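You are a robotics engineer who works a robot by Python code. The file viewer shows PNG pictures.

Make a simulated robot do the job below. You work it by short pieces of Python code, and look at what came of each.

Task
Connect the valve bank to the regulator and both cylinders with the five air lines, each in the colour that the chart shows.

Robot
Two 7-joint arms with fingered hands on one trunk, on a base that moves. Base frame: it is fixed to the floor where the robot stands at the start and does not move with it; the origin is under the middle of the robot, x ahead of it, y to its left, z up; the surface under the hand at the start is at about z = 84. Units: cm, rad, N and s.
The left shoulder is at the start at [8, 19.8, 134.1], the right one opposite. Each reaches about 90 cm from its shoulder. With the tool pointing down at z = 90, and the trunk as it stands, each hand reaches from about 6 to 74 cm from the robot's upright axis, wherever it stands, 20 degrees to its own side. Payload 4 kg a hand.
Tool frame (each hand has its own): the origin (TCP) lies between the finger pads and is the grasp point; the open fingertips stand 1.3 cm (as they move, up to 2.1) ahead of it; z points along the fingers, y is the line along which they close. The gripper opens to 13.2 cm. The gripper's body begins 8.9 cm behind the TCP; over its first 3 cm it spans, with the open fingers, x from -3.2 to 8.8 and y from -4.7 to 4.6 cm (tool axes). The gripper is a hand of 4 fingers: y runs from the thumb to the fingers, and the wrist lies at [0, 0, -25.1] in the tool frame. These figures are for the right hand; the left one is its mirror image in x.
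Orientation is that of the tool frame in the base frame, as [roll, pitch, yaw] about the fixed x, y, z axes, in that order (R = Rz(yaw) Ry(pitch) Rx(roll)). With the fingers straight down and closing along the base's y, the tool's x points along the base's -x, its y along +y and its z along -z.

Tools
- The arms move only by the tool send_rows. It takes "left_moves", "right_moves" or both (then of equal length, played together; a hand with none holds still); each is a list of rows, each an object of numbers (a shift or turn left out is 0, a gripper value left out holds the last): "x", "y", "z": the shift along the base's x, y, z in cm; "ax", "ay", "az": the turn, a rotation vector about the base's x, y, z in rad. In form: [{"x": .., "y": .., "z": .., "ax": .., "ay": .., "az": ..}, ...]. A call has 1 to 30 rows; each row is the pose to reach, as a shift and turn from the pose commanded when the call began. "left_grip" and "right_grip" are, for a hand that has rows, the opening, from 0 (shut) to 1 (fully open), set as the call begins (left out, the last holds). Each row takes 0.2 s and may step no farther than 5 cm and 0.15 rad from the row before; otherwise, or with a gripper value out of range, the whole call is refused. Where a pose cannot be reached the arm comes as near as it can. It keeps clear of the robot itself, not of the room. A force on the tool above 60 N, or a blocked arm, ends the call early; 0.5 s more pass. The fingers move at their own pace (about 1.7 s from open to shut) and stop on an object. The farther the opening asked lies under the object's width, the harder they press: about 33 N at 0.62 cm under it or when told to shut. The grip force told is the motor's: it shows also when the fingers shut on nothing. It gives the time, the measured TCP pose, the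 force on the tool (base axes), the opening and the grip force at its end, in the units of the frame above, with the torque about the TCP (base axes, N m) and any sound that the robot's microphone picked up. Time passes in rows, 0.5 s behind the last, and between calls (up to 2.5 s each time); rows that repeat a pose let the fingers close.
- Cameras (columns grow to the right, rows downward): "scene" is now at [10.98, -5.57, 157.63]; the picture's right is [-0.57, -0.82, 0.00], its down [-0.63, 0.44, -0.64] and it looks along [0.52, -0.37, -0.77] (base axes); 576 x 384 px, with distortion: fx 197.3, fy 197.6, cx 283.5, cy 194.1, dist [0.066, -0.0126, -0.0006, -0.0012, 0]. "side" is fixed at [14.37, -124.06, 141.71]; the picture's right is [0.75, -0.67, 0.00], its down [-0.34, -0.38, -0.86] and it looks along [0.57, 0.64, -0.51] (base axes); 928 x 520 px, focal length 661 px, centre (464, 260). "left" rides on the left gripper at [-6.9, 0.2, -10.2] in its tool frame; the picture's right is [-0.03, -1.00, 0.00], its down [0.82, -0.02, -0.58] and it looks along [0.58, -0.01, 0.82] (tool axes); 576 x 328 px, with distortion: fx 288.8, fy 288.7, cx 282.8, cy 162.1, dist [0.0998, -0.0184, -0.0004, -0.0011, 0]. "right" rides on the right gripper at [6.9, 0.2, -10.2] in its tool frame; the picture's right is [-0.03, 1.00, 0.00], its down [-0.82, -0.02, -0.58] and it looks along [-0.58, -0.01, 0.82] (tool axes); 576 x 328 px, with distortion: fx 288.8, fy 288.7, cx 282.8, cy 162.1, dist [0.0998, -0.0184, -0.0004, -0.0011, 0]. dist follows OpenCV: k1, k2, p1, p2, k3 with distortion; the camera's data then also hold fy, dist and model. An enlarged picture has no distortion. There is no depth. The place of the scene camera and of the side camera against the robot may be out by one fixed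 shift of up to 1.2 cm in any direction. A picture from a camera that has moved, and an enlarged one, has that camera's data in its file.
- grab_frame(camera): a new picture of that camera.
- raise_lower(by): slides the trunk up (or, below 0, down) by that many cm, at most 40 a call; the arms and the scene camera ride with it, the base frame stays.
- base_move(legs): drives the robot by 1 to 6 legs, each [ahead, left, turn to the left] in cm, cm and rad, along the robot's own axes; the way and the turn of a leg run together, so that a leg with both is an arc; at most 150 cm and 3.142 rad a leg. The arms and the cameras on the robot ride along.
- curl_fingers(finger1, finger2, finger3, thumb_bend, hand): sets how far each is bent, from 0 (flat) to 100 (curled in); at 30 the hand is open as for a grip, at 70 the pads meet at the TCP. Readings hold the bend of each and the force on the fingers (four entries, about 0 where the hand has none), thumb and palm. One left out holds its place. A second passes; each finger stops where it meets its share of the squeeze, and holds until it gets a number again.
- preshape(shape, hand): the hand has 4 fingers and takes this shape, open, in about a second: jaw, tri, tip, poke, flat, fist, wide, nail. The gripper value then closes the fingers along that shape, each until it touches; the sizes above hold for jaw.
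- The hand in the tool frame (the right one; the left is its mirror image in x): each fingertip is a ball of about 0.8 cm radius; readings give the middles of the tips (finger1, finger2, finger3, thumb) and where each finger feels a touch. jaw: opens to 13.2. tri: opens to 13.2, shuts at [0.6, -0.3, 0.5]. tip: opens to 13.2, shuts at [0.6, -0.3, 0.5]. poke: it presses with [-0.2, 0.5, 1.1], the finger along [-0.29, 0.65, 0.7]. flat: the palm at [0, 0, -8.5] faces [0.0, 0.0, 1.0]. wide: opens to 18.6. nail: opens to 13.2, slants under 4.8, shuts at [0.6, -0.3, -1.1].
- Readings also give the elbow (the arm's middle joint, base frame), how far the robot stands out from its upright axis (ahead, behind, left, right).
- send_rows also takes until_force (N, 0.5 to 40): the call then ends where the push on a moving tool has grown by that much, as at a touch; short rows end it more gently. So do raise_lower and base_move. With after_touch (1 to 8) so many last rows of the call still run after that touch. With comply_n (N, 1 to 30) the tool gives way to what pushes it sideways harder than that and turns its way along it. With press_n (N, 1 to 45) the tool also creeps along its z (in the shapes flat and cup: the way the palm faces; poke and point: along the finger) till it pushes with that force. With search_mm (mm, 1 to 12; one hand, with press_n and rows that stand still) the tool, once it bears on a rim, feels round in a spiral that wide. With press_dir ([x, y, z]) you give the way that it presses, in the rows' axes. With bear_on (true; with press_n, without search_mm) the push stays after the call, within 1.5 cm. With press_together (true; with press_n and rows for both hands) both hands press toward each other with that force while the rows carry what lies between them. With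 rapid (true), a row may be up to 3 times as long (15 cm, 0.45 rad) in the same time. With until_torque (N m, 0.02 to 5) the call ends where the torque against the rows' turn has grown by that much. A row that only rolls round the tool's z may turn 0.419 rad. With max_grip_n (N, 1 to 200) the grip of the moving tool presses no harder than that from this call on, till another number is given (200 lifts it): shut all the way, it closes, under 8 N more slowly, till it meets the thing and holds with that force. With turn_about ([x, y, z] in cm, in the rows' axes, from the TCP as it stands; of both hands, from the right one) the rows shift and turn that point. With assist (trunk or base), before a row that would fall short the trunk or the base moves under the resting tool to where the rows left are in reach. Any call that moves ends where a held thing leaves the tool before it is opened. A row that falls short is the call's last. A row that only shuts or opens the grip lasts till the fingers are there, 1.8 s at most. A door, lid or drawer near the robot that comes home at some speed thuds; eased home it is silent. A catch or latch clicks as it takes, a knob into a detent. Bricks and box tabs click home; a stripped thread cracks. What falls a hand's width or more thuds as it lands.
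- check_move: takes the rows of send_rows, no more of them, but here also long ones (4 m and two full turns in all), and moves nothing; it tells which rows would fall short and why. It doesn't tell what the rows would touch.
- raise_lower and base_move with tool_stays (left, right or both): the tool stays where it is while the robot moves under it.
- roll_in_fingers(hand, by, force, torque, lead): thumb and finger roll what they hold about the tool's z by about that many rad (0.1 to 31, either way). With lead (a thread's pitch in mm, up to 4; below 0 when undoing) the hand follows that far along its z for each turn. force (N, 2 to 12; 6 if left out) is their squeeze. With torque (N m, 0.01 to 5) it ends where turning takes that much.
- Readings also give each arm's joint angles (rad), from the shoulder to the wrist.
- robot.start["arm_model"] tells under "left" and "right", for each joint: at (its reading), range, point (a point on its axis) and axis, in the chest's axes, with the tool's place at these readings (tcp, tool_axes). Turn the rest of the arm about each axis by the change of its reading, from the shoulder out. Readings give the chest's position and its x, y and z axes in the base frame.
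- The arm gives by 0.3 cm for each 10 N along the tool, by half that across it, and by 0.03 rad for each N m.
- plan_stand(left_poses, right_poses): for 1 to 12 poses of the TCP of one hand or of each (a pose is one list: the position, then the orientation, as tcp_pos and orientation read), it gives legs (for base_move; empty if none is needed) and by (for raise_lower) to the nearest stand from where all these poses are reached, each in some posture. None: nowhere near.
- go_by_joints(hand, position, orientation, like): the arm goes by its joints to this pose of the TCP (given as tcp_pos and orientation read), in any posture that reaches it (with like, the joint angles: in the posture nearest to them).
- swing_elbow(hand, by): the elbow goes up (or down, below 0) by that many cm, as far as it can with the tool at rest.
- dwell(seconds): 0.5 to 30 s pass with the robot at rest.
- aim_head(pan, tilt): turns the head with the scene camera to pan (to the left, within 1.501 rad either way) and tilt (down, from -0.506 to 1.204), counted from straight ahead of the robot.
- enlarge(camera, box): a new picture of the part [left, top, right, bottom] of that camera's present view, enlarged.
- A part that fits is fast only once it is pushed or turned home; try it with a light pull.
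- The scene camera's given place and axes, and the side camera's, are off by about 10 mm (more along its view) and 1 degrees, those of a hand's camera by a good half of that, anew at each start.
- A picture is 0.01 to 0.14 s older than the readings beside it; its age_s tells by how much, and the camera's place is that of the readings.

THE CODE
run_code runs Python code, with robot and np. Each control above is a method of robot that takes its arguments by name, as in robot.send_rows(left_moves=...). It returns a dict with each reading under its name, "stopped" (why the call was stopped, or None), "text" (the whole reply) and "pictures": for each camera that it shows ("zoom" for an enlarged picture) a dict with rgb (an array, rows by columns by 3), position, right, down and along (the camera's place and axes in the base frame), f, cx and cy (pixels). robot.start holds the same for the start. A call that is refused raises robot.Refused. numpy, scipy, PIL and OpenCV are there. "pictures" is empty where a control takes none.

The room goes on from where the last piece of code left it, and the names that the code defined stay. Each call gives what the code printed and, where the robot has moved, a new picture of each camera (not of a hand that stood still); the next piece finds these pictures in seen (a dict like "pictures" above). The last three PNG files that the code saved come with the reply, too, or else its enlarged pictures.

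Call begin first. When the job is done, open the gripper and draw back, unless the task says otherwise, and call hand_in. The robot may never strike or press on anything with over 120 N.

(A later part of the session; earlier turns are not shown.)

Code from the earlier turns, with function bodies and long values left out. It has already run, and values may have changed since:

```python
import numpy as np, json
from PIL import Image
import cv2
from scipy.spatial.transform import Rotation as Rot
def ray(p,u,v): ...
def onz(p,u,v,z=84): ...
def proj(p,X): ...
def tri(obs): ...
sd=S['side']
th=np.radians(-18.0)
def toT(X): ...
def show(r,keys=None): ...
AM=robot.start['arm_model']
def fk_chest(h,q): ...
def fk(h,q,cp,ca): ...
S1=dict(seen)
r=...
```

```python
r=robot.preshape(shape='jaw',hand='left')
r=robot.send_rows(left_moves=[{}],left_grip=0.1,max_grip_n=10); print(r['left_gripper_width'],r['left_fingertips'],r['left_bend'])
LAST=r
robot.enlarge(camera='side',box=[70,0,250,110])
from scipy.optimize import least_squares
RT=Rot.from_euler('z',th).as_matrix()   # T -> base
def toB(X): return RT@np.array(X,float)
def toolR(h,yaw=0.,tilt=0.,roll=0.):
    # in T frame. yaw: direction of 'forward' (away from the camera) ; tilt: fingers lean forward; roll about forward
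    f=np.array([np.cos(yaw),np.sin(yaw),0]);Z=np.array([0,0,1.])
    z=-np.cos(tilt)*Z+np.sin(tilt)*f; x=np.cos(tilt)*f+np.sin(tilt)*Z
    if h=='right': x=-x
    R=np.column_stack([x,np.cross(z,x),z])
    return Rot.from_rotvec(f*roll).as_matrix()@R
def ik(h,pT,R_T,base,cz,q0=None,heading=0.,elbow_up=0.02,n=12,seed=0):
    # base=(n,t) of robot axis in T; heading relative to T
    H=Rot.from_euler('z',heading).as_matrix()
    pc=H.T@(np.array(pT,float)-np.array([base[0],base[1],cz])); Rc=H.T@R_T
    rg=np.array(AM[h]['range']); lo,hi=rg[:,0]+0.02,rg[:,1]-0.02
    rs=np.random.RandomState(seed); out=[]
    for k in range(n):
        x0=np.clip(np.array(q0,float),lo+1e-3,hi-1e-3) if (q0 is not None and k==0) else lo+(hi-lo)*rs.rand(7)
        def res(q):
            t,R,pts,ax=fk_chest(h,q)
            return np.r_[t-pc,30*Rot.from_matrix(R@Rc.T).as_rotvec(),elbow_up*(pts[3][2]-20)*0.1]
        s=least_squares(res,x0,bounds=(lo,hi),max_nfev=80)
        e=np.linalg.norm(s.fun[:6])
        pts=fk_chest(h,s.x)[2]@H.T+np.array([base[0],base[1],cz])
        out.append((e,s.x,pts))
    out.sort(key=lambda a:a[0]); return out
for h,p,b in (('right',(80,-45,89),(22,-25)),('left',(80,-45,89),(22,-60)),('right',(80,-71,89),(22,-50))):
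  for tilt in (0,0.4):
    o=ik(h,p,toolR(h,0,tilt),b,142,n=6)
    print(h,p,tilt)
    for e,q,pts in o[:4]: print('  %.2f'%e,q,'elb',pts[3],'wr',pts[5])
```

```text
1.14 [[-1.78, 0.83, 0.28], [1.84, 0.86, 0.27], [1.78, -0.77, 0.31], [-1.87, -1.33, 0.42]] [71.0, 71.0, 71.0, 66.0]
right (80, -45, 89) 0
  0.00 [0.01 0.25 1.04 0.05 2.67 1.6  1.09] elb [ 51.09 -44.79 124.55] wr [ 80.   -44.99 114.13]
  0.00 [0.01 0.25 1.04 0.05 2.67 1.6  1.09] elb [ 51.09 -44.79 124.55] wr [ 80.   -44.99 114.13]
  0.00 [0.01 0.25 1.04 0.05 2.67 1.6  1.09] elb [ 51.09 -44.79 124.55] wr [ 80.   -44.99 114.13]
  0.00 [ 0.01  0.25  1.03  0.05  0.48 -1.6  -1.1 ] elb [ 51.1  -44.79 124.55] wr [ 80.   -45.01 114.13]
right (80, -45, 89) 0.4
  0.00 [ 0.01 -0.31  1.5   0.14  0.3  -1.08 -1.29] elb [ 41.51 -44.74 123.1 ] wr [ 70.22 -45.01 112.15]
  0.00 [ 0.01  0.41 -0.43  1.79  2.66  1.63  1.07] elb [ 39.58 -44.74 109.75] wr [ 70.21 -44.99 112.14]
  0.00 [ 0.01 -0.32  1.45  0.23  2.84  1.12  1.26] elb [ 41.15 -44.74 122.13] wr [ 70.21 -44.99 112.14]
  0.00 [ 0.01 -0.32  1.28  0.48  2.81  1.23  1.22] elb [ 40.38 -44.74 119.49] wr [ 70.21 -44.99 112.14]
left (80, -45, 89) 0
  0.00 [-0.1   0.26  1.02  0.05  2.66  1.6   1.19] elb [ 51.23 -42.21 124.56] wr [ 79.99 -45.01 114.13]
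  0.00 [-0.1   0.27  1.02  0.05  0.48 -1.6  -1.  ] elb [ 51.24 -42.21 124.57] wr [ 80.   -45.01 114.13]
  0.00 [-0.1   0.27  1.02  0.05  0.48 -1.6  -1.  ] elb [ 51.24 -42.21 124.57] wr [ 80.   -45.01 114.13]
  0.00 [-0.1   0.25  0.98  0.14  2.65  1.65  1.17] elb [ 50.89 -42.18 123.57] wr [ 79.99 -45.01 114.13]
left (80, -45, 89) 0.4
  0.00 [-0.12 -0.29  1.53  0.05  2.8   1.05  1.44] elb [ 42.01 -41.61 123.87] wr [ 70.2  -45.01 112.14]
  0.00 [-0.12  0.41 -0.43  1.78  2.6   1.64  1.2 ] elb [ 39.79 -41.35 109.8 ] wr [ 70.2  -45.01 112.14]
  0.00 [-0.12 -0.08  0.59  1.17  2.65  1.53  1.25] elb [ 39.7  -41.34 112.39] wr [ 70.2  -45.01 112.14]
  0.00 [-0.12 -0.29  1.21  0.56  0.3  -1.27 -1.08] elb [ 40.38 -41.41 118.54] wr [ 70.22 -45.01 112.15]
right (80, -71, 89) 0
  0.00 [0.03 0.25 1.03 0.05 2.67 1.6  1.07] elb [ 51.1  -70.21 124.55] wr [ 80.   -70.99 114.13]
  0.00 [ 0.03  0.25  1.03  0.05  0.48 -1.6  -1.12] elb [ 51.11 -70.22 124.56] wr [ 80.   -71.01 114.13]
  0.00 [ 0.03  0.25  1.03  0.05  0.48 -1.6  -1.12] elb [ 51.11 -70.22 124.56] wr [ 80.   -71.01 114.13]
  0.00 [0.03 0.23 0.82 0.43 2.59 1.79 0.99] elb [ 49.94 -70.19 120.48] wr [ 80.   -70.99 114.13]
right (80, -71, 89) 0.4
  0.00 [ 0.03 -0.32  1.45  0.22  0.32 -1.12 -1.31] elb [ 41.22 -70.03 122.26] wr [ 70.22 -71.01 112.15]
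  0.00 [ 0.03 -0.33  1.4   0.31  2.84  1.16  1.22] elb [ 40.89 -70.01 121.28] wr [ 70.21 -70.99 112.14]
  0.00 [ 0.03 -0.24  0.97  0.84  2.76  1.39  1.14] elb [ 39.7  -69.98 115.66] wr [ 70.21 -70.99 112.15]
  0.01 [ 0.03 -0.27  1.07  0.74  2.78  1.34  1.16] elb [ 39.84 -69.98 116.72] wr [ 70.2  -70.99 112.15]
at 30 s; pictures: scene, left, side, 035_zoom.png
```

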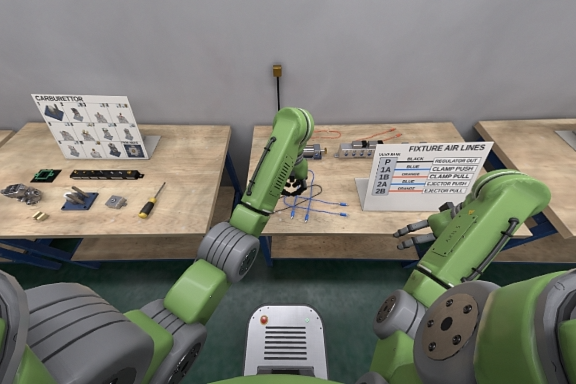

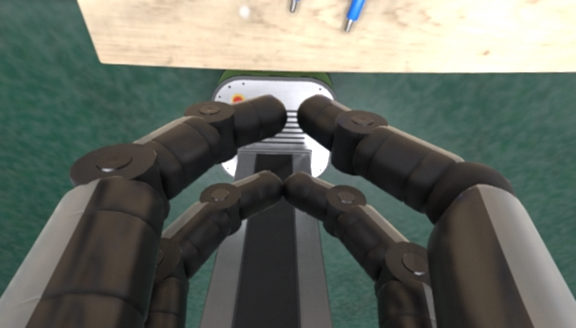

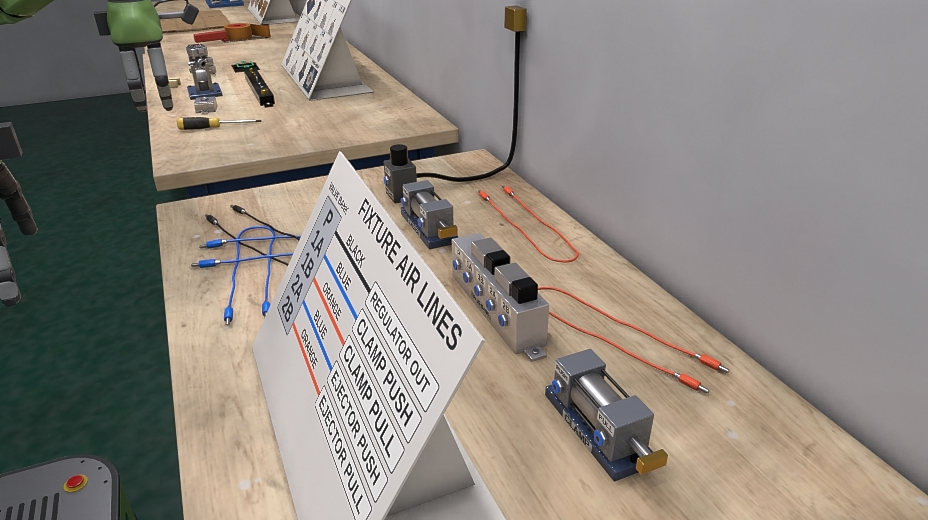

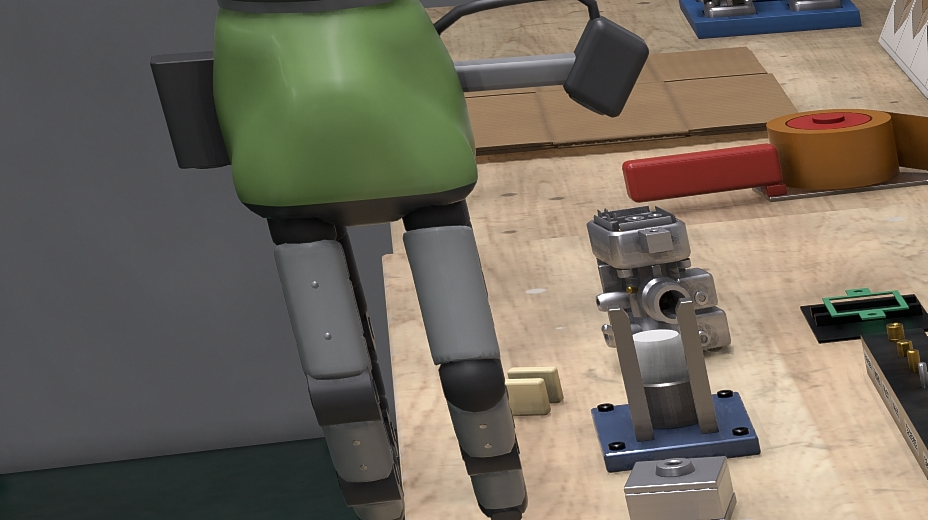

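```python
ST={}
def upd(r):
    for k,v in r.items():
        if k not in('pictures','text'): ST[k]=v
    return r
upd(LAST)
def pose(h,s=None):
    s=s or ST
    return toT(s[h+'_tcp_pos']), RT.T@Rot.from_euler('xyz',s[h+'_orientation']).as_matrix()
def rows_to(h,wps,step=3.0,astep=0.12,start=None,hold=0):
    p0,R0=start if start is not None else pose(h)
    rows=[];pa,Ra=p0,R0
    for w in wps:
        pb=np.array(w[0],float) if w[0] is not None else pa; Rb=w[1] if (len(w)>1 and w[1] is not None) else Ra
        rv=Rot.from_matrix(Rb@Ra.T).as_rotvec()
        n=max(1,int(np.ceil(max(np.linalg.norm(pb-pa)/step,np.linalg.norm(rv)/astep))))
        for i in range(1,n+1):
            p=pa+(pb-pa)*i/n; R=Rot.from_rotvec(rv*i/n).as_matrix()@Ra
            d=RT@(p-p0); a=RT@Rot.from_matrix(R@R0.T).as_rotvec()
            rows.append(dict(x=float(d[0]),y=float(d[1]),z=float(d[2]),ax=float(a[0]),ay=float(a[1]),az=float(a[2])))
        pa,Ra=pb,Rb
    return rows+[rows[-1]]*hold
def armpts(h,s=None):
    s=s or ST
    t,R,pts=fk(h,s[h+'_joint angles'],np.array(s['chest position']),s['chest axes'])
    return pts@RT
def dchart(P):
    P=np.atleast_2d(P); dt=np.maximum(0,np.maximum(P[:,1]+35.0,-78.5-P[:,1]))
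    a=np.array([54.8,84]);b=np.array([69.0,111.0]);c=np.array([74.,84])
    def ds(a,b):
        Q=P[:,[0,2]];u=np.clip((Q-a)@(b-a)/((b-a)@(b-a)),0,1);return np.linalg.norm(Q-a-u[:,None]*(b-a),axis=1)
    return np.hypot(np.minimum(ds(a,b),ds(a,c)),dt)
def clear_pts(h,pts,p,R):
    seg=lambda a,b:np.linspace(a,b,15)
    sx=1 if h=='right' else -1
    return dict(upper=round(float(dchart(np.r_[seg(pts[1],pts[2]),seg(pts[2],pts[3])]).min()-6),1),fore=round(float(dchart(seg(pts[3],pts[5])).min()-5),1),
      hand=round(float(dchart(seg(pts[5],p-9*R[:,2])).min()-5.5),1),cam=round(float(dchart(p+R@np.array([7.5*sx,0,-11])).min()-2.5),1),tips=round(float(dchart(seg(p-9*R[:,2],p)).min()-4.5),1))
def clear(h):
    p,R=pose(h); return clear_pts(h,armpts(h),p,R)
def ypr(h):
    p,R=pose(h); x=R[:,0]*(1 if h=='left' else -1)
    yaw=np.arctan2(x[1],x[0]); tilt=np.arcsin(x[2]); d=Rot.from_matrix(R@toolR(h,yaw,tilt).T).as_rotvec()
    return np.degrees([yaw,tilt,d@x])
def st(h,r=None):
    p,R=pose(h)
    print(f"{h}: p{p} ypr{ypr(h)} F{toT(ST[h+'_wrist_force'])} w{ST[h+'_gripper_width']} gf{ST[h+'_gripper_force']} q{np.array(ST[h+'_joint angles'])} clr{clear(h)}", ('STOP '+str(r['stopped'])) if (r and r['stopped']) else '')
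def short(txt): return '\n'.join(l for l in txt.split('\n') if 'fingertips' not in l)
def mv(h,wps,step=3.0,astep=0.12,check=True,quiet=False,hold=0,**kw):
    rows=rows_to(h,wps,step,astep,hold=hold)
    assert len(rows)<=30,len(rows)
    if check:
        c=robot.check_move(**{h+'_moves':rows})['text']
        if 'short' in c and 'would fall short' in c:
            print('NOT MOVED:',short(c)); return None
    if 'grip' in kw: kw[h+'_grip']=kw.pop('grip')
    r=upd(robot.send_rows(**{h+'_moves':rows},**kw))
    if not quiet or r['stopped']: st(h,r)
    return r
def baseT(): 
    x,y,a=ST['robot x, y, heading']; p=toT([x,y,0]); return np.array([p[0],p[1],a-th])
def drive(n,t,a=0.,**kw):
    b=baseT(); d=Rot.from_euler('z',-b[2]).apply([n-b[0],t-b[1],0])
    r=upd(robot.base_move(legs=[[float(d[0]),float(d[1]),float(a-b[2])]],**kw)); print('base',baseT(),r['stopped']); return r
print(robot.check_move(right_moves=rows_to('right',[((38,-28,101),toolR('right'))]))['text'])
r=mv('right',[((38,-28,101),toolR('right'))])
r=mv('left',[((45,15,104),toolR('left',-np.pi/2))])
```

```text
every row is in reach
right fingertips at the last pose, as now bent (base frame): [[28.0, -30.8, 100.5], [31.5, -31.9, 100.6], [26.9, -46.0, 100.6], [23.5, -44.9, 100.6]]
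right: p[ 37.86 -28.05 101.04] ypr[-0.2  -0.17  0.09] F[-0.66  0.1   0.1 ] w13.19 gf0.0 q[ 0.27 -0.71  1.31  1.38  2.08  2.6   0.25] clr{'upper': 51.9, 'fore': 30.4, 'hand': 22.5, 'cam': 32.9, 'tips': 19.5} 
left: p[ 45.06  14.96 104.01] ypr[-90.06  -0.06   0.09] F[-0.76  0.39  0.1 ] w1.27 gf0.1 q[-0.13 -0.45  1.3   1.14  2.04  2.64 -0.97] clr{'upper': 68.4, 'fore': 53.5, 'hand': 49.1, 'cam': 59.4, 'tips': 48.6}
at 36 s; pictures: scene, right, left, side
```

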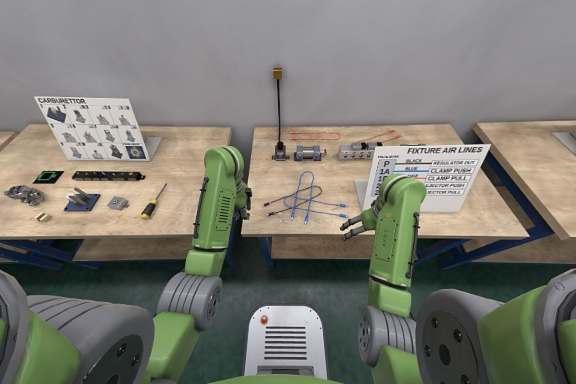

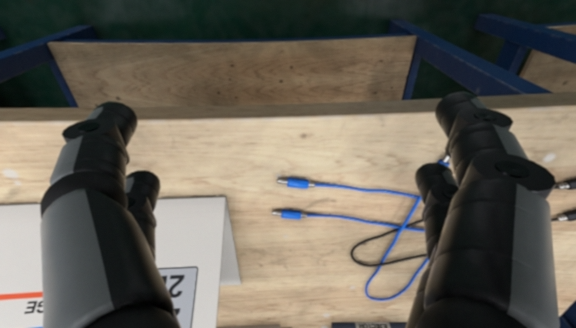

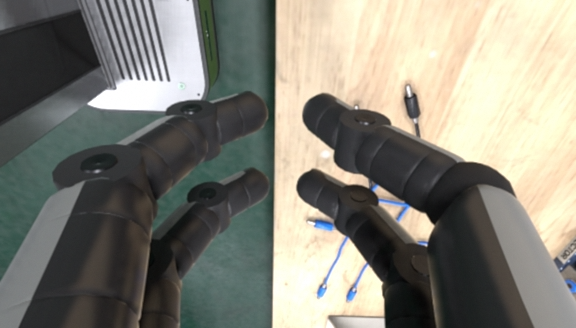

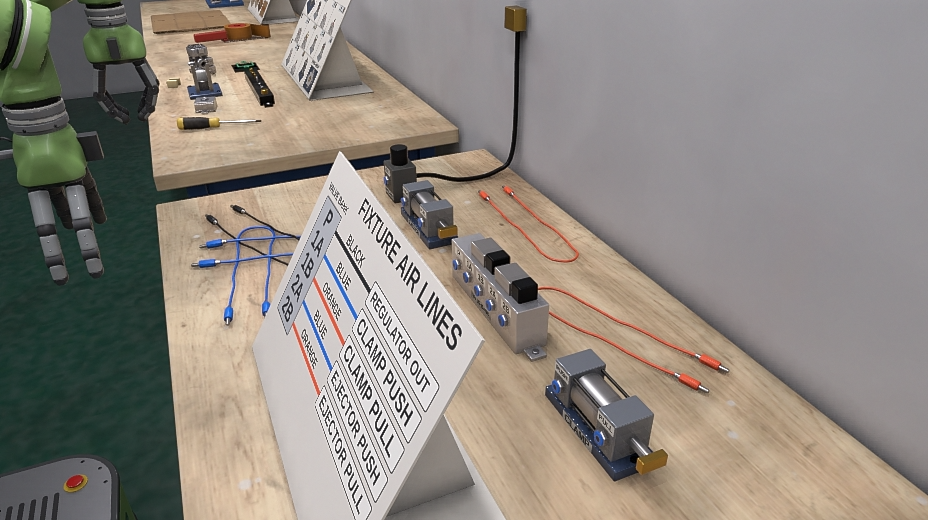

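```python
r=mv('left',[((40,18,104),toolR('left',0))],grip=1.0)
r=mv('right',[((38,-22,103),toolR('right',0))])
r=drive(20,-3); st('left');st('right')
upd(robot.aim_head(pan=-0.1,tilt=1.0))
robot.enlarge(camera='scene',box=[170,60,420,260])
```

```text
left: p[ 39.83  17.84 103.89] ypr[0.18 0.   0.15] F[-0.09  0.29  0.3 ] w13.1 gf0.0 q[-0.05 -0.73  1.43  1.29  2.06  2.62  0.55] clr{'upper': 72.5, 'fore': 58.3, 'hand': 53.7, 'cam': 60.4, 'tips': 52.9} 
right: p[ 37.96 -21.84 102.86] ypr[0.26 0.34 0.02] F[-0.53  0.35  0.4 ] w13.19 gf0.0 q[ 0.07 -0.72  1.27  1.47  1.98  2.72  0.33] clr{'upper': 52.6, 'fore': 33.1, 'hand': 25.4, 'cam': 35.3, 'tips': 22.6} 
base [20.37 -2.98  0.01] None
left: p[ 60.34  15.2  103.61] ypr[0.47 0.06 0.26] F[0.48 0.79 1.3 ] w13.1 gf0.1 q[-0.06 -0.73  1.44  1.28  2.05  2.62  0.55] clr{'upper': 58.1, 'fore': 49.0, 'hand': 45.4, 'cam': 50.1, 'tips': 45.9} 
right: p[ 58.64 -24.68 102.52] ypr[0.66 0.29 0.03] F[ 0.76 -0.07  0.  ] w13.19 gf0.0 q[ 0.07 -0.71  1.26  1.48  1.98  2.71  0.34] clr{'upper': 34.1, 'fore': 17.4, 'hand': 8.5, 'cam': 17.4, 'tips': 7.1}
at 45 s; pictures: scene, right, left, side, 049_zoom.png
```

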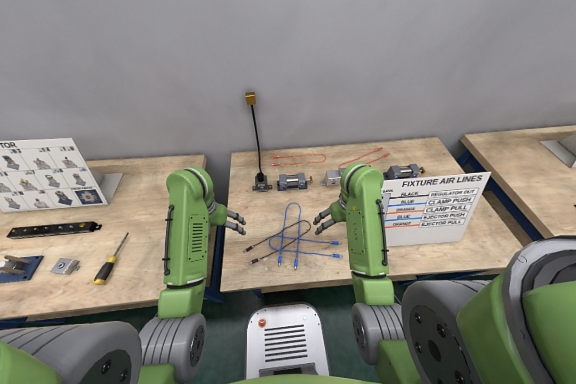

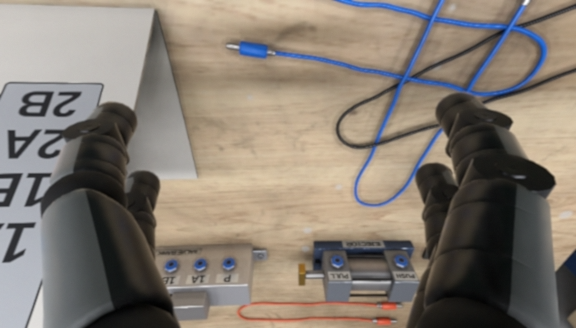

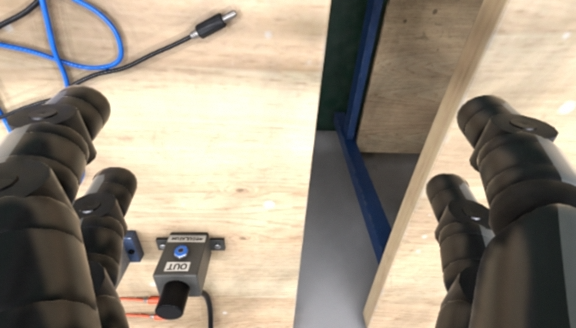

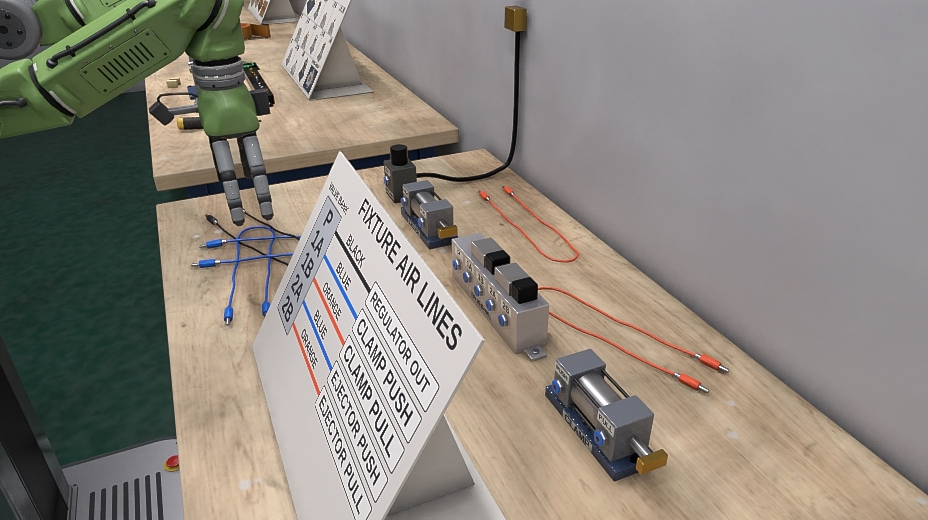

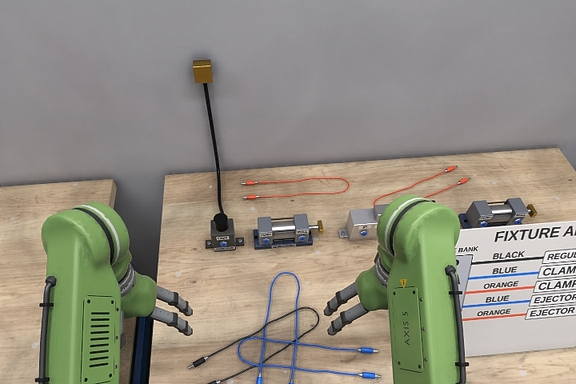

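```python
import copy
def zoomat(cam,X,half=48,pic=None):
    p=pic or robot.grab_frame(camera=cam)['pictures'][cam]
    u,v=proj(p,toB(X)); H,W=p['rgb'].shape[:2]; hy=half*H/W
    u=float(np.clip(u,half,W-half)); v=float(np.clip(v,hy,H-hy))
    return robot.enlarge(camera=cam,box=[u-half,v-hy,u+half,v+hy])['pictures']['zoom']
def save(name,imgs,rot=False,cols=2,scale=1):
    ims=[(i['rgb'] if isinstance(i,dict) else i) for i in imgs]
    ims=[i[::-1,::-1] if rot else i for i in ims]
    H=max(i.shape[0] for i in ims);W=max(i.shape[1] for i in ims);cols=min(cols,len(ims));rows=-(-len(ims)//cols)
    out=np.zeros((rows*H,cols*W,3),np.uint8)
    for k,i in enumerate(ims): out[k//cols*H:k//cols*H+i.shape[0],k%cols*W:k%cols*W+i.shape[1]]=i
    if scale!=1: out=cv2.resize(out,None,fx=scale,fy=scale,interpolation=cv2.INTER_CUBIC)
    Image.fromarray(out).save(name)
a=zoomat('scene',(60,-6,84),60); b=zoomat('right',(57,-5,84),110)
save('a.png',[a,b])
r=mv('left',[((55,22,104),toolR('left',0))])
r=mv('right',[((72,-12,98),toolR('right',0))])
z1=zoomat('right',(85,-14,88.7),48); z2=zoomat('right',(85,-5,88.7),48)
save('b.png',[z1,z2],rot=True)
print({k:v for k,v in z1.items() if k!='rgb'})
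```

```text
NOT MOVED: left hand would fall short: row 3 (row 3: the arm would meet the robot's body; short by 2.6 cm and 0.0 rad; no clear posture reaches the last pose from here; it does with the base 7.1 cm ahead and 7.1 to the left; it does with the tool turned by [0.244, -0.087, 0.0] rad about the base axes; with assist the robot looks for a place from which the rows are in reach)
right: p[ 72.2  -12.11  98.25] ypr[ 0.09  0.11 -0.03] F[-0.19 -0.38  0.4 ] w13.19 gf0.1 q[-0.24 -0.01  0.84  1.06  2.23  2.4   0.9 ] clr{'upper': 24.9, 'fore': 19.2, 'hand': 17.6, 'cam': 20.6, 'tips': 18.8} 
{'position': array([ 58.43, -31.41, 108.37]), 'right': array([ 0.33,  0.94, -0.  ]), 'down': array([ 0.77, -0.27,  0.58]), 'along': array([ 0.55, -0.19, -0.81]), 'f': 1737.0, 'cx': 394.3, 'cy': -133.7, 'age_s': 0.048}
at 48 s; pictures: scene, right, side, a.png, b.png
```

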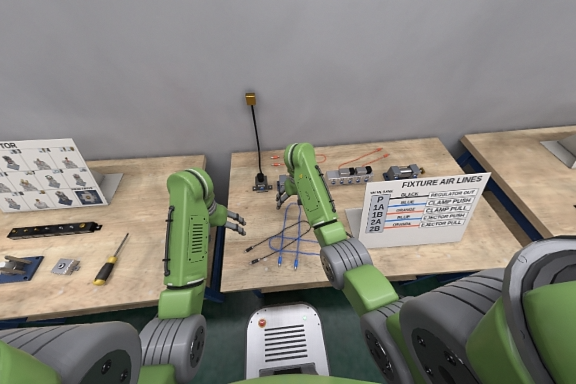

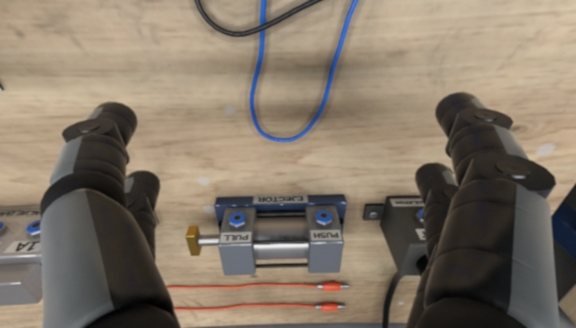

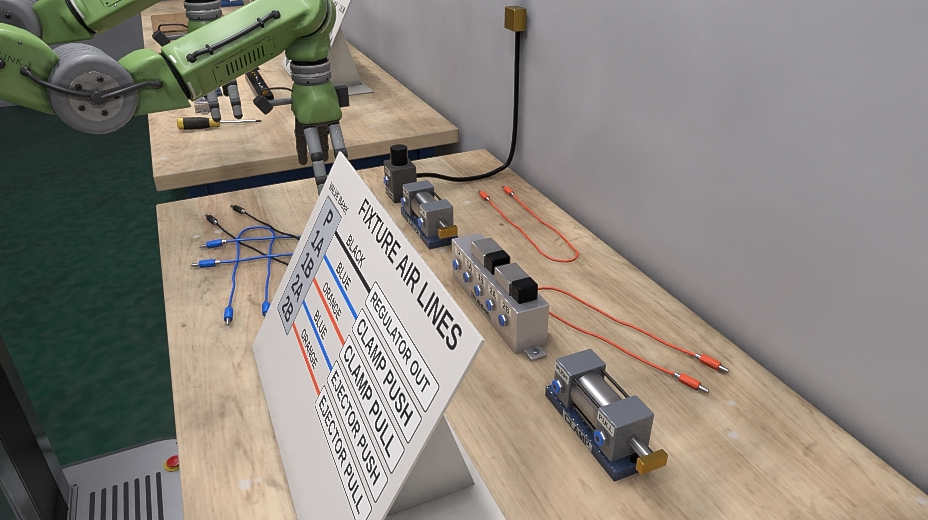

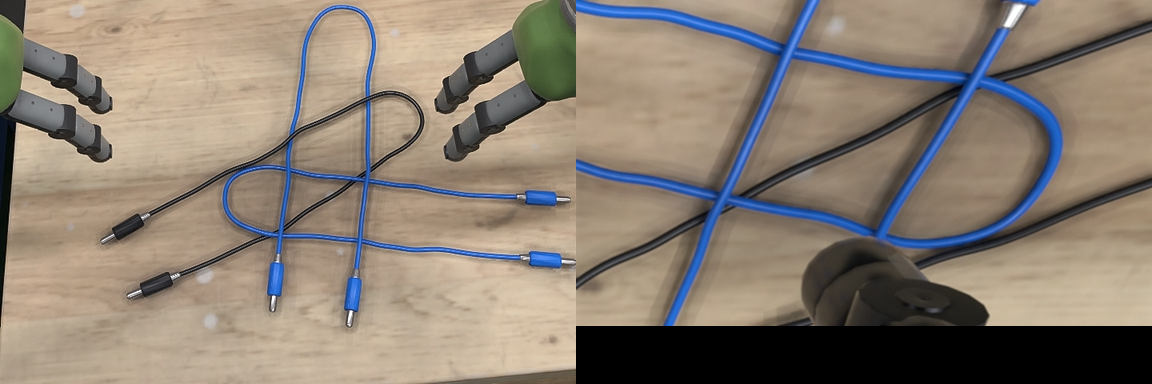

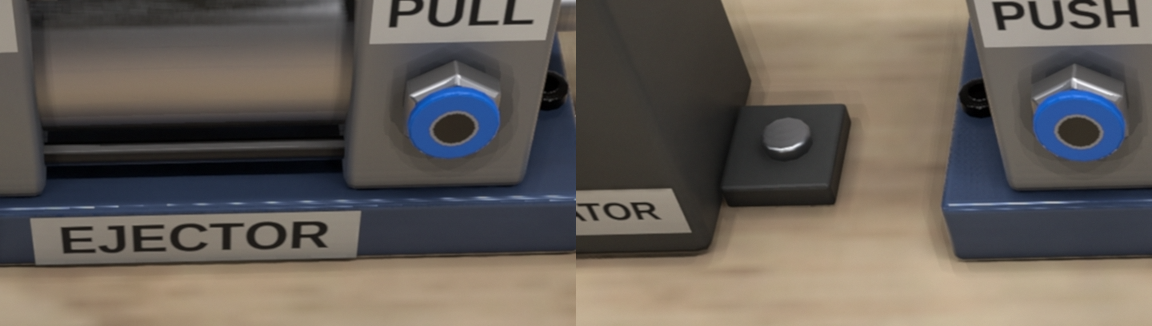

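```python
from scipy import ndimage as ndi
def find_rings(z):
    im=z['rgb'].astype(float); im=cv2.GaussianBlur(im,(0,0),1.0)
    r_,g_,b_=im[...,0],im[...,1],im[...,2]
    m=((b_-r_)>55)&(b_>95)
    holes=ndi.binary_fill_holes(m)&~m
    lab,n=ndi.label(holes); out=[]
    for i in range(1,n+1):
        mm=lab==i; A=mm.sum()
        if A<120: continue
        cs,_=cv2.findContours(mm.astype(np.uint8),cv2.RETR_EXTERNAL,cv2.CHAIN_APPROX_NONE)
        c=max(cs,key=len)
        if len(c)<10: continue
        (u,v),(a,b),ang=cv2.fitEllipse(c)
        fit=A/(np.pi*(a+1)*(b+1)/4)
        if 0.93<fit<1.07 and im[int(v),int(u)].max()<110: out.append((u,v,a+1,b+1))
    return out
PORT={'REG':(85,3,88.7),'EPUSH':(85,-8.7,88.3),'EPULL':(85,-16.8,88.3),'P':(85.2,-32.8,88.7),'1A':(85.2,-36.8,88.7),'1B':(85.2,-40.8,88.7),'2A':(85.2,-44.8,88.7),'2B':(85.2,-48.8,88.7),'CPUSH':(85,-62,88.3),'CPULL':(85,-70,88.3)}
PORT={k:np.array(v,float) for k,v in PORT.items()}
OBS=[]; VID=[0]
def avgpose(h,n=1):
    return pose(h)
def survey(cam,names,tol=2.0,keep=None):
    p=robot.grab_frame(camera=cam)['pictures'][cam]; VID[0]+=1; got=[]
    H,W=p['rgb'].shape[:2]
    for nme in names:
        Xb=toB(PORT[nme])
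        if (Xb-p['position'])@p['along']<2: continue
        u,v=proj(p,Xb)
        if not(10<u<W-10 and 10<v<H-10): continue
        z=zoomat(cam,PORT[nme],W/12 if cam!='right' and cam!='left' else 56,p)
        if keep is not None: keep.append(z)
        best=None
        for (a,b,w1,w2) in find_rings(z):
            o,d=ray(z,a,b); e=np.linalg.norm(np.cross(Xb-o,d))
            if e<tol and (best is None or e<best[0]): best=(e,a,b,w1,w2)
        if best:
            OBS.append(dict(cam=cam,vid=VID[0],name=nme,pic={k:v for k,v in z.items() if k!='rgb'},u=best[1],v=best[2],w=max(best[3:]),base=baseT()))
            got.append((nme,round(best[0],2),round(max(best[3:])/z['f']*float((Xb-z['position'])@z['along']),2)))
    print(cam,got); return got
survey('right',PORT)
for p_,yaw,tilt in (((78,-13,93),0,0),((80,-12,97),0.0,-0.15),((70,-8,95),0.3,0.3),((76,-2,94),0,0.1),((74,-20,96),-0.45,0.25),((74,-22,93),0.4,0.3)):
    if mv('right',[(p_,toolR('right',yaw,tilt))]) is not None: survey('right',PORT)
```

```text
right [('EPUSH', np.float64(0.75), 0.8), ('EPULL', np.float64(0.76), 0.8)]
right: p[ 77.93 -12.84  93.24] ypr[ 0.09 -0.   -0.03] F[ 0.6   0.09 -0.6 ] w13.19 gf0.1 q[-0.19  0.29  0.53  0.88  2.43  2.09  1.05] clr{'upper': 21.6, 'fore': 16.3, 'hand': 18.3, 'cam': 20.1, 'tips': 19.8} 
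right [('EPUSH', np.float64(0.72), 0.8), ('EPULL', np.float64(0.79), 0.79)]
right: p[ 79.99 -12.12  96.65] ypr[-0.31 -8.88  0.15] F[-0.25  0.76 -0.3 ] w13.19 gf0.1 q[-0.18  0.59  0.44  0.6   2.38  2.23  0.98] clr{'upper': 20.3, 'fore': 18.0, 'hand': 20.8, 'cam': 21.1, 'tips': 22.1} 
right [('EPUSH', np.float64(1.19), 0.8), ('EPULL', np.float64(1.21), 0.8)]
right: p[70.03 -7.98 95.13] ypr[17.16 17.48 -0.03] F[ 1.2  -0.14  0.  ] w13.19 gf0.2 q[-0.35 -0.25  0.7   1.43  2.51  1.92  1.  ] clr{'upper': 28.9, 'fore': 21.7, 'hand': 20.3, 'cam': 21.8, 'tips': 21.8} 
right [('REG', np.float64(1.54), 0.8), ('EPUSH', np.float64(0.76), 0.79)]
right: p[75.99 -2.03 94.01] ypr[ 0.15  5.56 -0.15] F[0.25 0.19 0.5 ] w13.19 gf0.0 q[-0.43  0.26  0.53  0.95  2.42  2.02  1.32] clr{'upper': 25.5, 'fore': 24.4, 'hand': 28.1, 'cam': 30.5, 'tips': 29.7} 
right [('REG', np.float64(1.01), 0.78), ('EPUSH', np.float64(1.46), 0.8)]
right: p[ 74.06 -20.05  96.04] ypr[-25.69  14.32  -0.09] F[-0.51 -0.06 -0.7 ] w13.19 gf0.0 q[-0.13 -0.11  0.68  1.33  2.3   2.07  1.42] clr{'upper': 25.6, 'fore': 14.9, 'hand': 11.2, 'cam': 16.8, 'tips': 12.4} 
right [('EPULL', np.float64(0.81), 0.8), ('P', np.float64(1.13), 0.8), ('1A', np.float64(1.31), 0.83), ('1B', np.float64(1.45), 0.84)]
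right: p[ 73.92 -21.9   92.82] ypr[23.08 17.07  0.03] F[0.48 0.79 0.3 ] w13.19 gf0.1 q[ 0.06 -0.18  0.68  1.3   2.69  1.84  0.54] clr{'upper': 26.3, 'fore': 7.1, 'hand': 5.4, 'cam': 6.5, 'tips': 9.3} 
right [('EPUSH', np.float64(0.91), 0.81), ('EPULL', np.float64(0.94), 0.78)]
at 57 s; pictures: scene, right, side, 108_zoom.png, 109_zoom.png, 110_zoom.png
```

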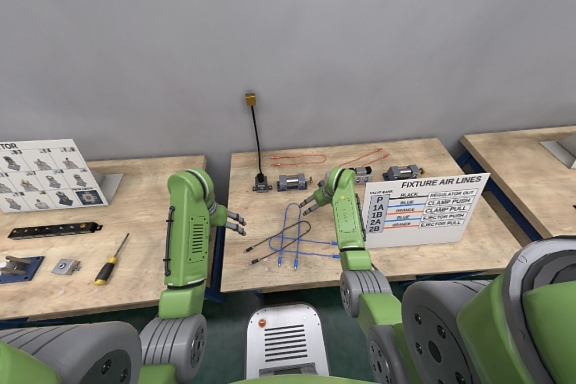

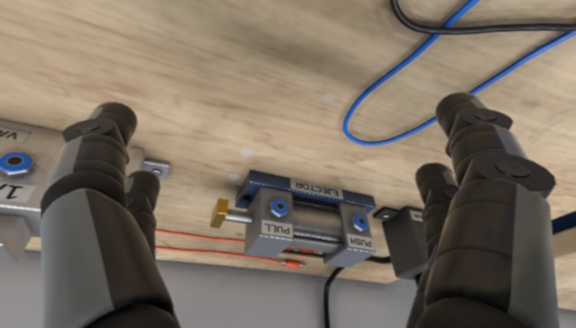

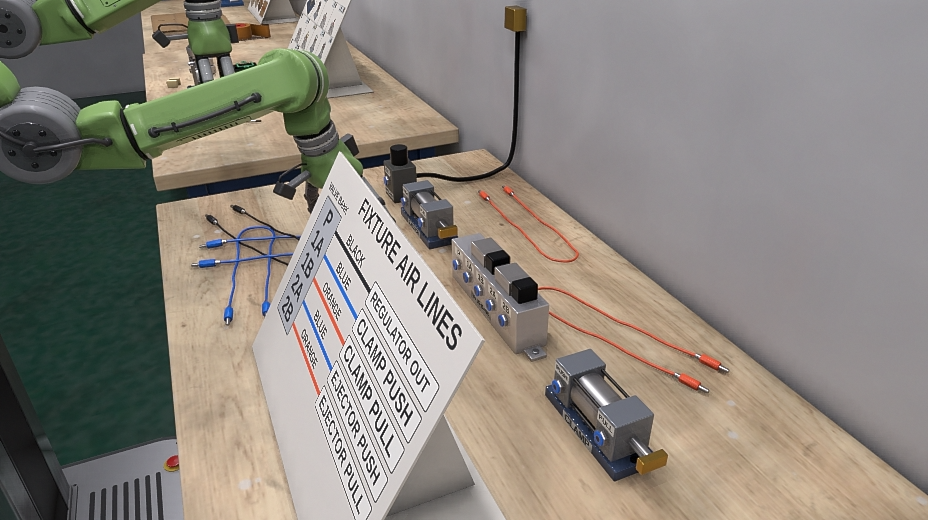

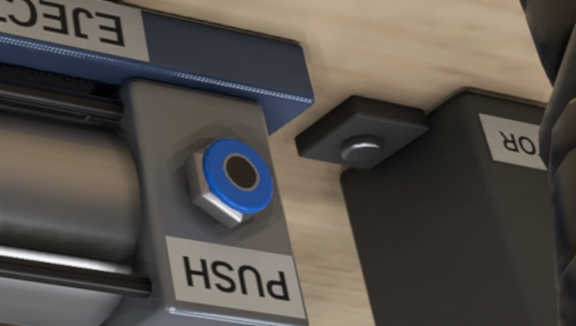

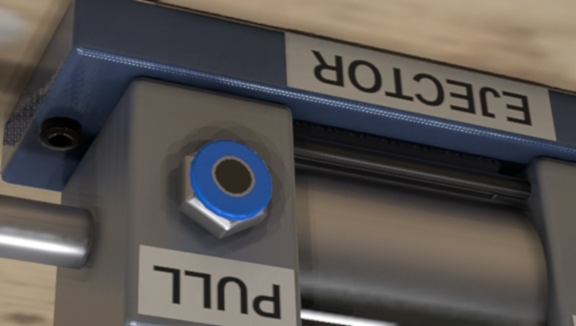

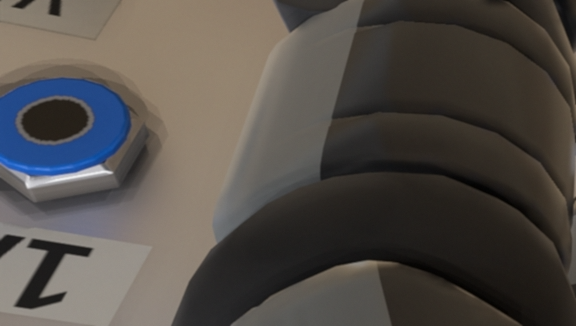

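```python
def chestTF():
    C=RT.T@np.array(ST['chest axes']).T; U,_,V=np.linalg.svd(C); return toT(ST['chest position']),U@V
def track(h,wps,step=3.0,astep=0.12):
    # min-norm joint tracking along the way, for clearance only
    cp,C=chestTF(); q=np.array(ST[h+'_joint angles'],float); pa,Ra=pose(h); rg=np.array(AM[h]['range']); worst={}
    for w in wps:
        pb=np.array(w[0],float) if w[0] is not None else pa; Rb=w[1] if (len(w)>1 and w[1] is not None) else Ra
        rv=Rot.from_matrix(Rb@Ra.T).as_rotvec(); n=max(1,int(np.ceil(max(np.linalg.norm(pb-pa)/2,np.linalg.norm(rv)/0.08))))
        for i in range(1,n+1):
            p=pa+(pb-pa)*i/n; R=Rot.from_rotvec(rv*i/n).as_matrix()@Ra
            for it in range(5):
                t,Rc,pts,ax=fk_chest(h,q); e=np.r_[C.T@(p-cp)-t,30*Rot.from_matrix(C.T@R@Rc.T).as_rotvec()]
                J=np.vstack([np.cross(ax,t-pts).T,30*ax.T])
                q=np.clip(q+J.T@np.linalg.solve(J@J.T+1.0*np.eye(6),e),rg[:,0],rg[:,1])
            pts=fk_chest(h,q)[2]@C.T+cp
            for k,v in clear_pts(h,pts,p,R).items(): worst[k]=min(worst.get(k,99),v)
        pa,Ra=pb,Rb
    return worst,q
def mv(h,wps,step=3.0,astep=0.12,check=True,quiet=False,hold=0,minclr=2.0,**kw):
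    rows=rows_to(h,wps,step,astep,hold=hold)
    assert len(rows)<=30,len(rows)
    if check:
        w,q=track(h,wps)
        if min(w.values())<minclr: print('NOT MOVED: chart clearance',w,q); return None
        c=robot.check_move(**{h+'_moves':rows})['text']
        if 'would fall short' in c:
            print('NOT MOVED:',short(c)); return None
    if 'grip' in kw: kw[h+'_grip']=kw.pop('grip')
    r=upd(robot.send_rows(**{h+'_moves':rows},**kw))
    if not quiet or r['stopped']: st(h,r)
    return r
r=mv('right',[((76,-18,96),toolR('right',0,0))])
r=upd(robot.swing_elbow(hand='right',by=15)); st('right',r); print(armpts('right'))
print(track('right',[((79,-33,97),toolR('right',0,0))]))
print(track('right',[((79,-18,92),toolR('right',0,0)),((79,-45,90),toolR('right',0,0))]))
```

```text
right: p[ 76.05 -18.09  96.03] ypr[-0.37  0.34  0.26] F[ 0.22 -0.03 -0.1 ] w13.19 gf0.1 q[-0.09  0.13  0.69  0.98  2.34  2.25  0.87] clr{'upper': 21.9, 'fore': 13.7, 'hand': 12.7, 'cam': 14.5, 'tips': 14.6} 
right: p[ 76.08 -18.08  96.07] ypr[-0.37  0.23  0.21] F[-0.31  0.32  0.5 ] w13.19 gf0.0 q[-0.09  0.02  1.41  0.05  2.59  1.78  1.12] clr{'upper': 25.8, 'fore': 15.2, 'hand': 12.8, 'cam': 14.5, 'tips': 14.6} 
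[[ 28.51 -22.61 153.4 ]
 [ 28.5  -22.62 143.4 ]
 [ 28.85 -22.6  126.6 ]
 [ 45.9  -20.94 127.79]
 [ 55.26 -20.03 123.31]
 [ 75.82 -18.02 121.43]
 [ 75.86 -18.   114.43]]
({'upper': 21.4, 'fore': 8.5, 'hand': 4.7, 'cam': 1.6, 'tips': 6.9}, array([0.21, 0.26, 1.18, 0.03, 2.59, 1.78, 0.82]))
({'upper': 16.9, 'fore': 3.1, 'hand': 4.5, 'cam': 4.0, 'tips': 3.3}, array([0.42, 0.65, 0.57, 0.04, 2.71, 1.5 , 0.72]))
at 61 s; pictures: scene, right, side
```

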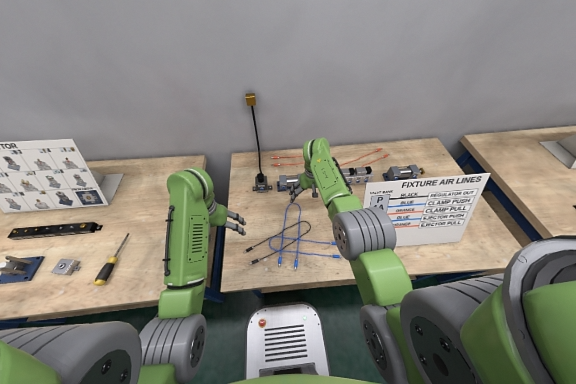

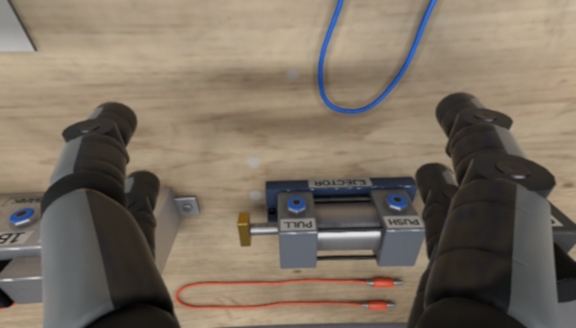

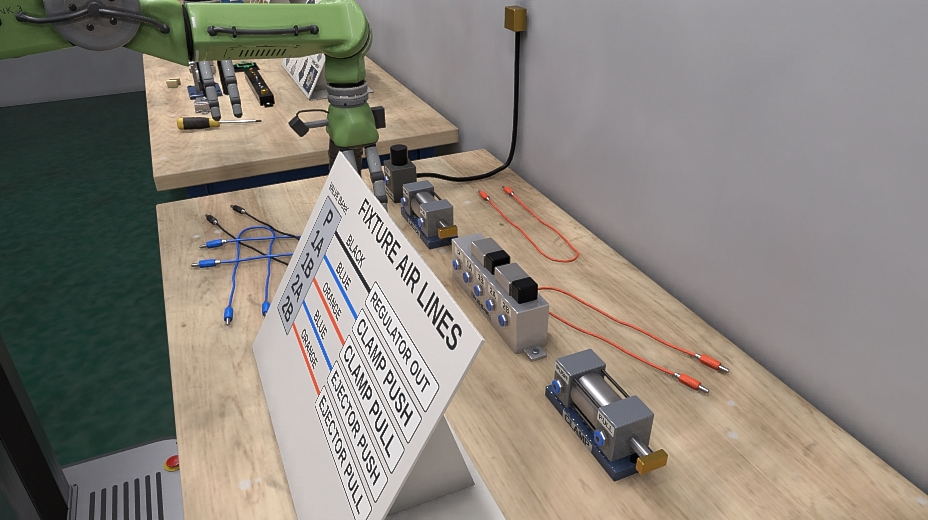

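```python
for p_,yaw,tilt in (((79.5,-20,92),0,0),((79.5,-30,91),0,0),((79.5,-37,93),0,0),((79.5,-44,91),0,0)):
    if mv('right',[(p_,toolR('right',yaw,tilt))],step=2.5,until_force=8) is not None: survey('right',PORT)
    else: break
a=zoomat('side',(72,-45,105),160); save('a.png',[a])
```

```text
right: p[ 79.42 -19.92  91.9 ] ypr[ 0.09 -0.11  0.26] F[-0.15  0.48  0.  ] w13.19 gf0.1 q[-0.05  0.23  1.08  0.14  2.61  1.74  1.09] clr{'upper': 21.3, 'fore': 11.9, 'hand': 12.8, 'cam': 13.8, 'tips': 13.4} 
right [('EPULL', np.float64(0.83), 0.77)]
right: p[ 79.48 -30.06  91.11] ypr[ 0.09 -0.11 -0.32] F[-0.6  -0.09  0.6 ] w13.19 gf0.0 q[0.14 0.25 0.98 0.26 2.57 1.8  0.87] clr{'upper': 18.5, 'fore': 4.8, 'hand': 6.2, 'cam': 5.9, 'tips': 5.7} 
right [('P', np.float64(0.67), 0.76), ('1A', np.float64(1.11), 0.8)]
right: p[ 79.47 -36.97  92.94] ypr[ 0.09 -0.11 -0.32] F[0.19 0.06 0.4 ] w13.19 gf0.0 q[0.27 0.33 0.96 0.25 2.55 1.85 0.71] clr{'upper': 17.3, 'fore': 3.9, 'hand': 4.9, 'cam': 3.4, 'tips': 6.0} 
right [('P', np.float64(0.33), 0.78), ('1A', np.float64(0.42), 0.76), ('1B', np.float64(0.83), 0.78), ('2A', np.float64(1.21), 0.81)]
right: p[ 79.39 -43.98  91.1 ] ypr[ 0.09 -0.    0.21] F[-0.44 -0.25 -0.4 ] w13.19 gf0.1 q[0.4  0.51 0.73 0.21 2.61 1.74 0.64] clr{'upper': 15.5, 'fore': 2.8, 'hand': 4.8, 'cam': 4.2, 'tips': 4.4} 
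right [('1A', np.float64(0.49), 0.82), ('1B', np.float64(0.12), 0.78), ('2A', np.float64(0.52), 0.76), ('2B', np.float64(0.96), 0.79)]
at 76 s; pictures: scene, right, side, a.png
```

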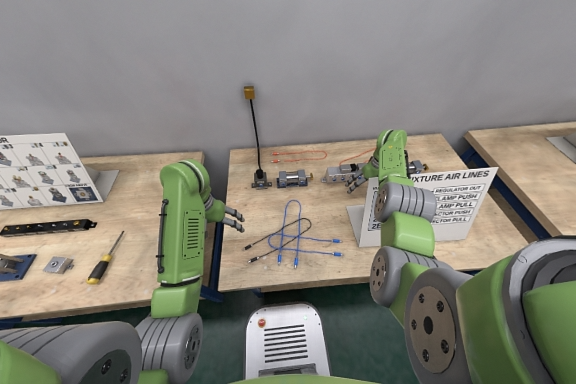

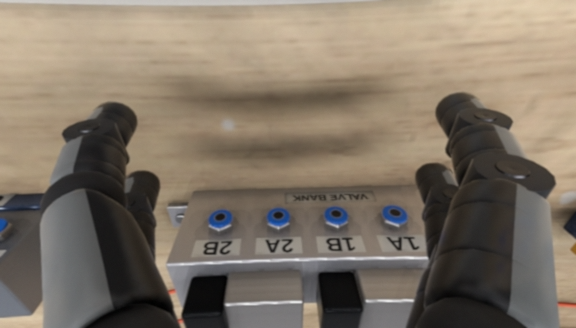

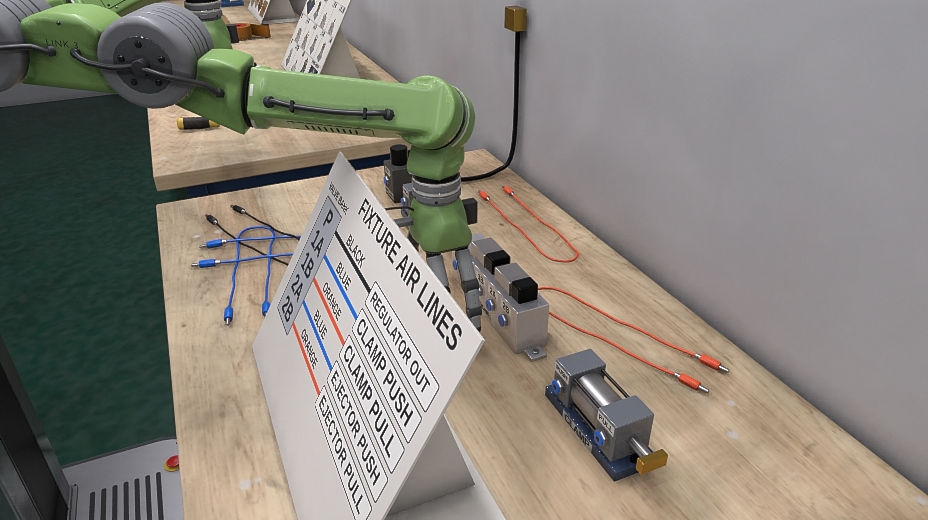

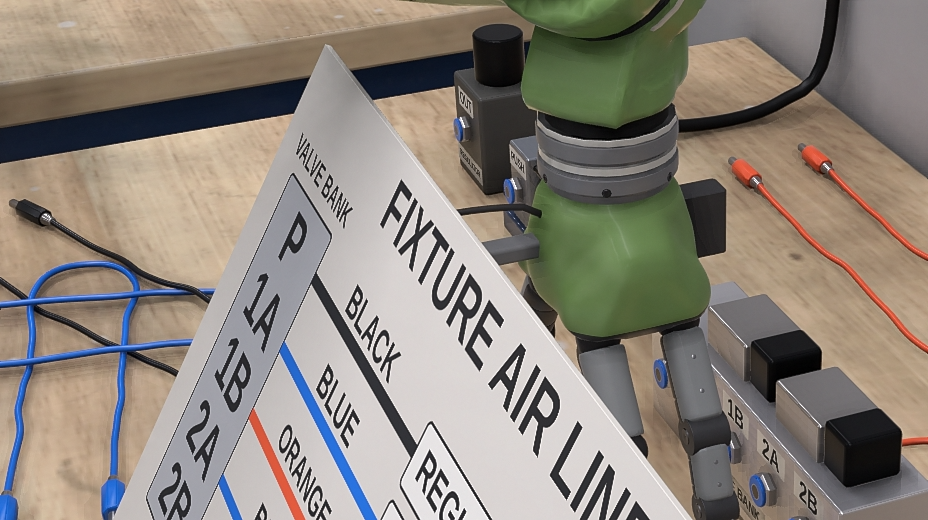

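```python
print(ST['chest position'],ST['trunk travel left (down, up)'])
def on_t(p,u,v,t):
    o,d=ray(p,u,v);o=toT(o);d=toT(d);return o+d*(t-o[1])/d[1]
def on_n(p,u,v,n):
    o,d=ray(p,u,v);o=toT(o);d=toT(d);return o+d*(n-o[0])/d[0]
print('prop',on_t(sd,472,486,-68.35),on_t(sd,444,422,-68.35))
CAL={c:np.zeros(6) for c in ('right','left','side','scene')}
def camC(p): 
    C=np.column_stack([p['right'],p['down'],p['along']]); U,_,V=np.linalg.svd(C); return U@V
def fix(p,cam,extra=None,c=None):
    c=CAL[cam] if c is None else c
    if extra is not None: c=c+extra
    C=camC(p); q=dict(p); q['position']=np.array(p['position'])+C@c[:3]; C2=C@Rot.from_rotvec(c[3:]).as_matrix()
    q['right'],q['down'],q['along']=C2[:,0],C2[:,1],C2[:,2]; return q
def bundle(cams=('right',),verbose=True):
    obs=[o for o in OBS if o['cam'] in cams]
    names=sorted({o['name'] for o in obs}); vids=sorted({o['vid'] for o in obs if o['cam']!='side'})
    nc,nn,nv=len(cams),len(names),len(vids)
    def unpack(x): return x[:6*nc].reshape(nc,6),x[6*nc:6*nc+3*nn].reshape(nn,3),x[6*nc+3*nn:].reshape(nv,6)
    def res(x):
        c,P,V=unpack(x); out=[]
        for o in obs:
            ex=None
            if o['cam']!='side':
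                v=V[vids.index(o['vid'])]; ex=np.r_[v[:3]+np.cross(v[3:],[0,0,-20.]),v[3:]]
            q=fix(o['pic'],o['cam'],ex,c[cams.index(o['cam'])])
            out+=list((proj(q,toB(P[names.index(o['name'])]))-[o['u'],o['v']])/1.2)
        pr=np.array([[.5,.5,.5,.01,.01,.01] if k in('left','right') else [1.,1.,1.5,.018,.018,.018] for k in cams])
        return np.r_[out,(c/pr).ravel(),(V/np.array([.07,.07,.07,.003,.003,.003])).ravel(),((P-np.array([PORT[k] for k in names]))/3).ravel()]
    x0=np.r_[np.ravel([CAL[k] for k in cams]),np.ravel([PORT[k] for k in names]),np.zeros(6*nv)]
    s=least_squares(res,x0,x_scale='jac',loss='soft_l1',f_scale=2); c,P,V=unpack(s.x)
    sd_=np.sqrt(np.diag(np.linalg.pinv(s.jac.T@s.jac))); cs,Ps,_=unpack(sd_)
    for i,k in enumerate(cams): CAL[k]=c[i]; print(k,c[i][:3],np.degrees(c[i][3:]),'+-',cs[i][:3],np.degrees(cs[i][3:]))
    for i,k in enumerate(names): PORT[k]=P[i]; print(k,P[i],'+-',Ps[i],sum(o['name']==k for o in obs))
    print('px rms',1.2*np.sqrt(np.mean(s.fun[:2*len(obs)]**2)),'view rms',V[:,:3].std(),np.degrees(V[:,3:].std()))
bundle()
```

```text
[18.63, -9.35, 140.33] [-81.6, 2.4]
prop [ 72.8  -68.35  84.  ] [ 69.68 -68.35  94.66]
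right [-0.19  0.16 -1.15] [0.29 0.6  0.47] +- [0.24 0.22 0.2 ] [0.33 0.28 0.17]
1A [ 86.45 -36.43  88.06] +- [0.14 0.19 0.3 ] 4
1B [ 86.43 -40.41  88.06] +- [0.15 0.19 0.31] 3
2A [ 86.45 -44.39  88.03] +- [0.17 0.2  0.32] 2
2B [ 85.57 -48.13  88.86] +- [2.09 0.67 2.07] 1
EPULL [ 86.68 -17.02  87.96] +- [0.14 0.18 0.24] 6
EPUSH [86.74 -8.01 87.95] +- [0.13 0.19 0.27] 6
P [ 86.48 -32.46  88.05] +- [0.13 0.2  0.29] 3
REG [86.85  2.57 87.9 ] +- [0.2  0.21 0.33] 2
px rms 0.15128140322329595 view rms 0.025020805876697534 0.021635640365914664
at 76 s; pictures: none, as the robot has not moved
```

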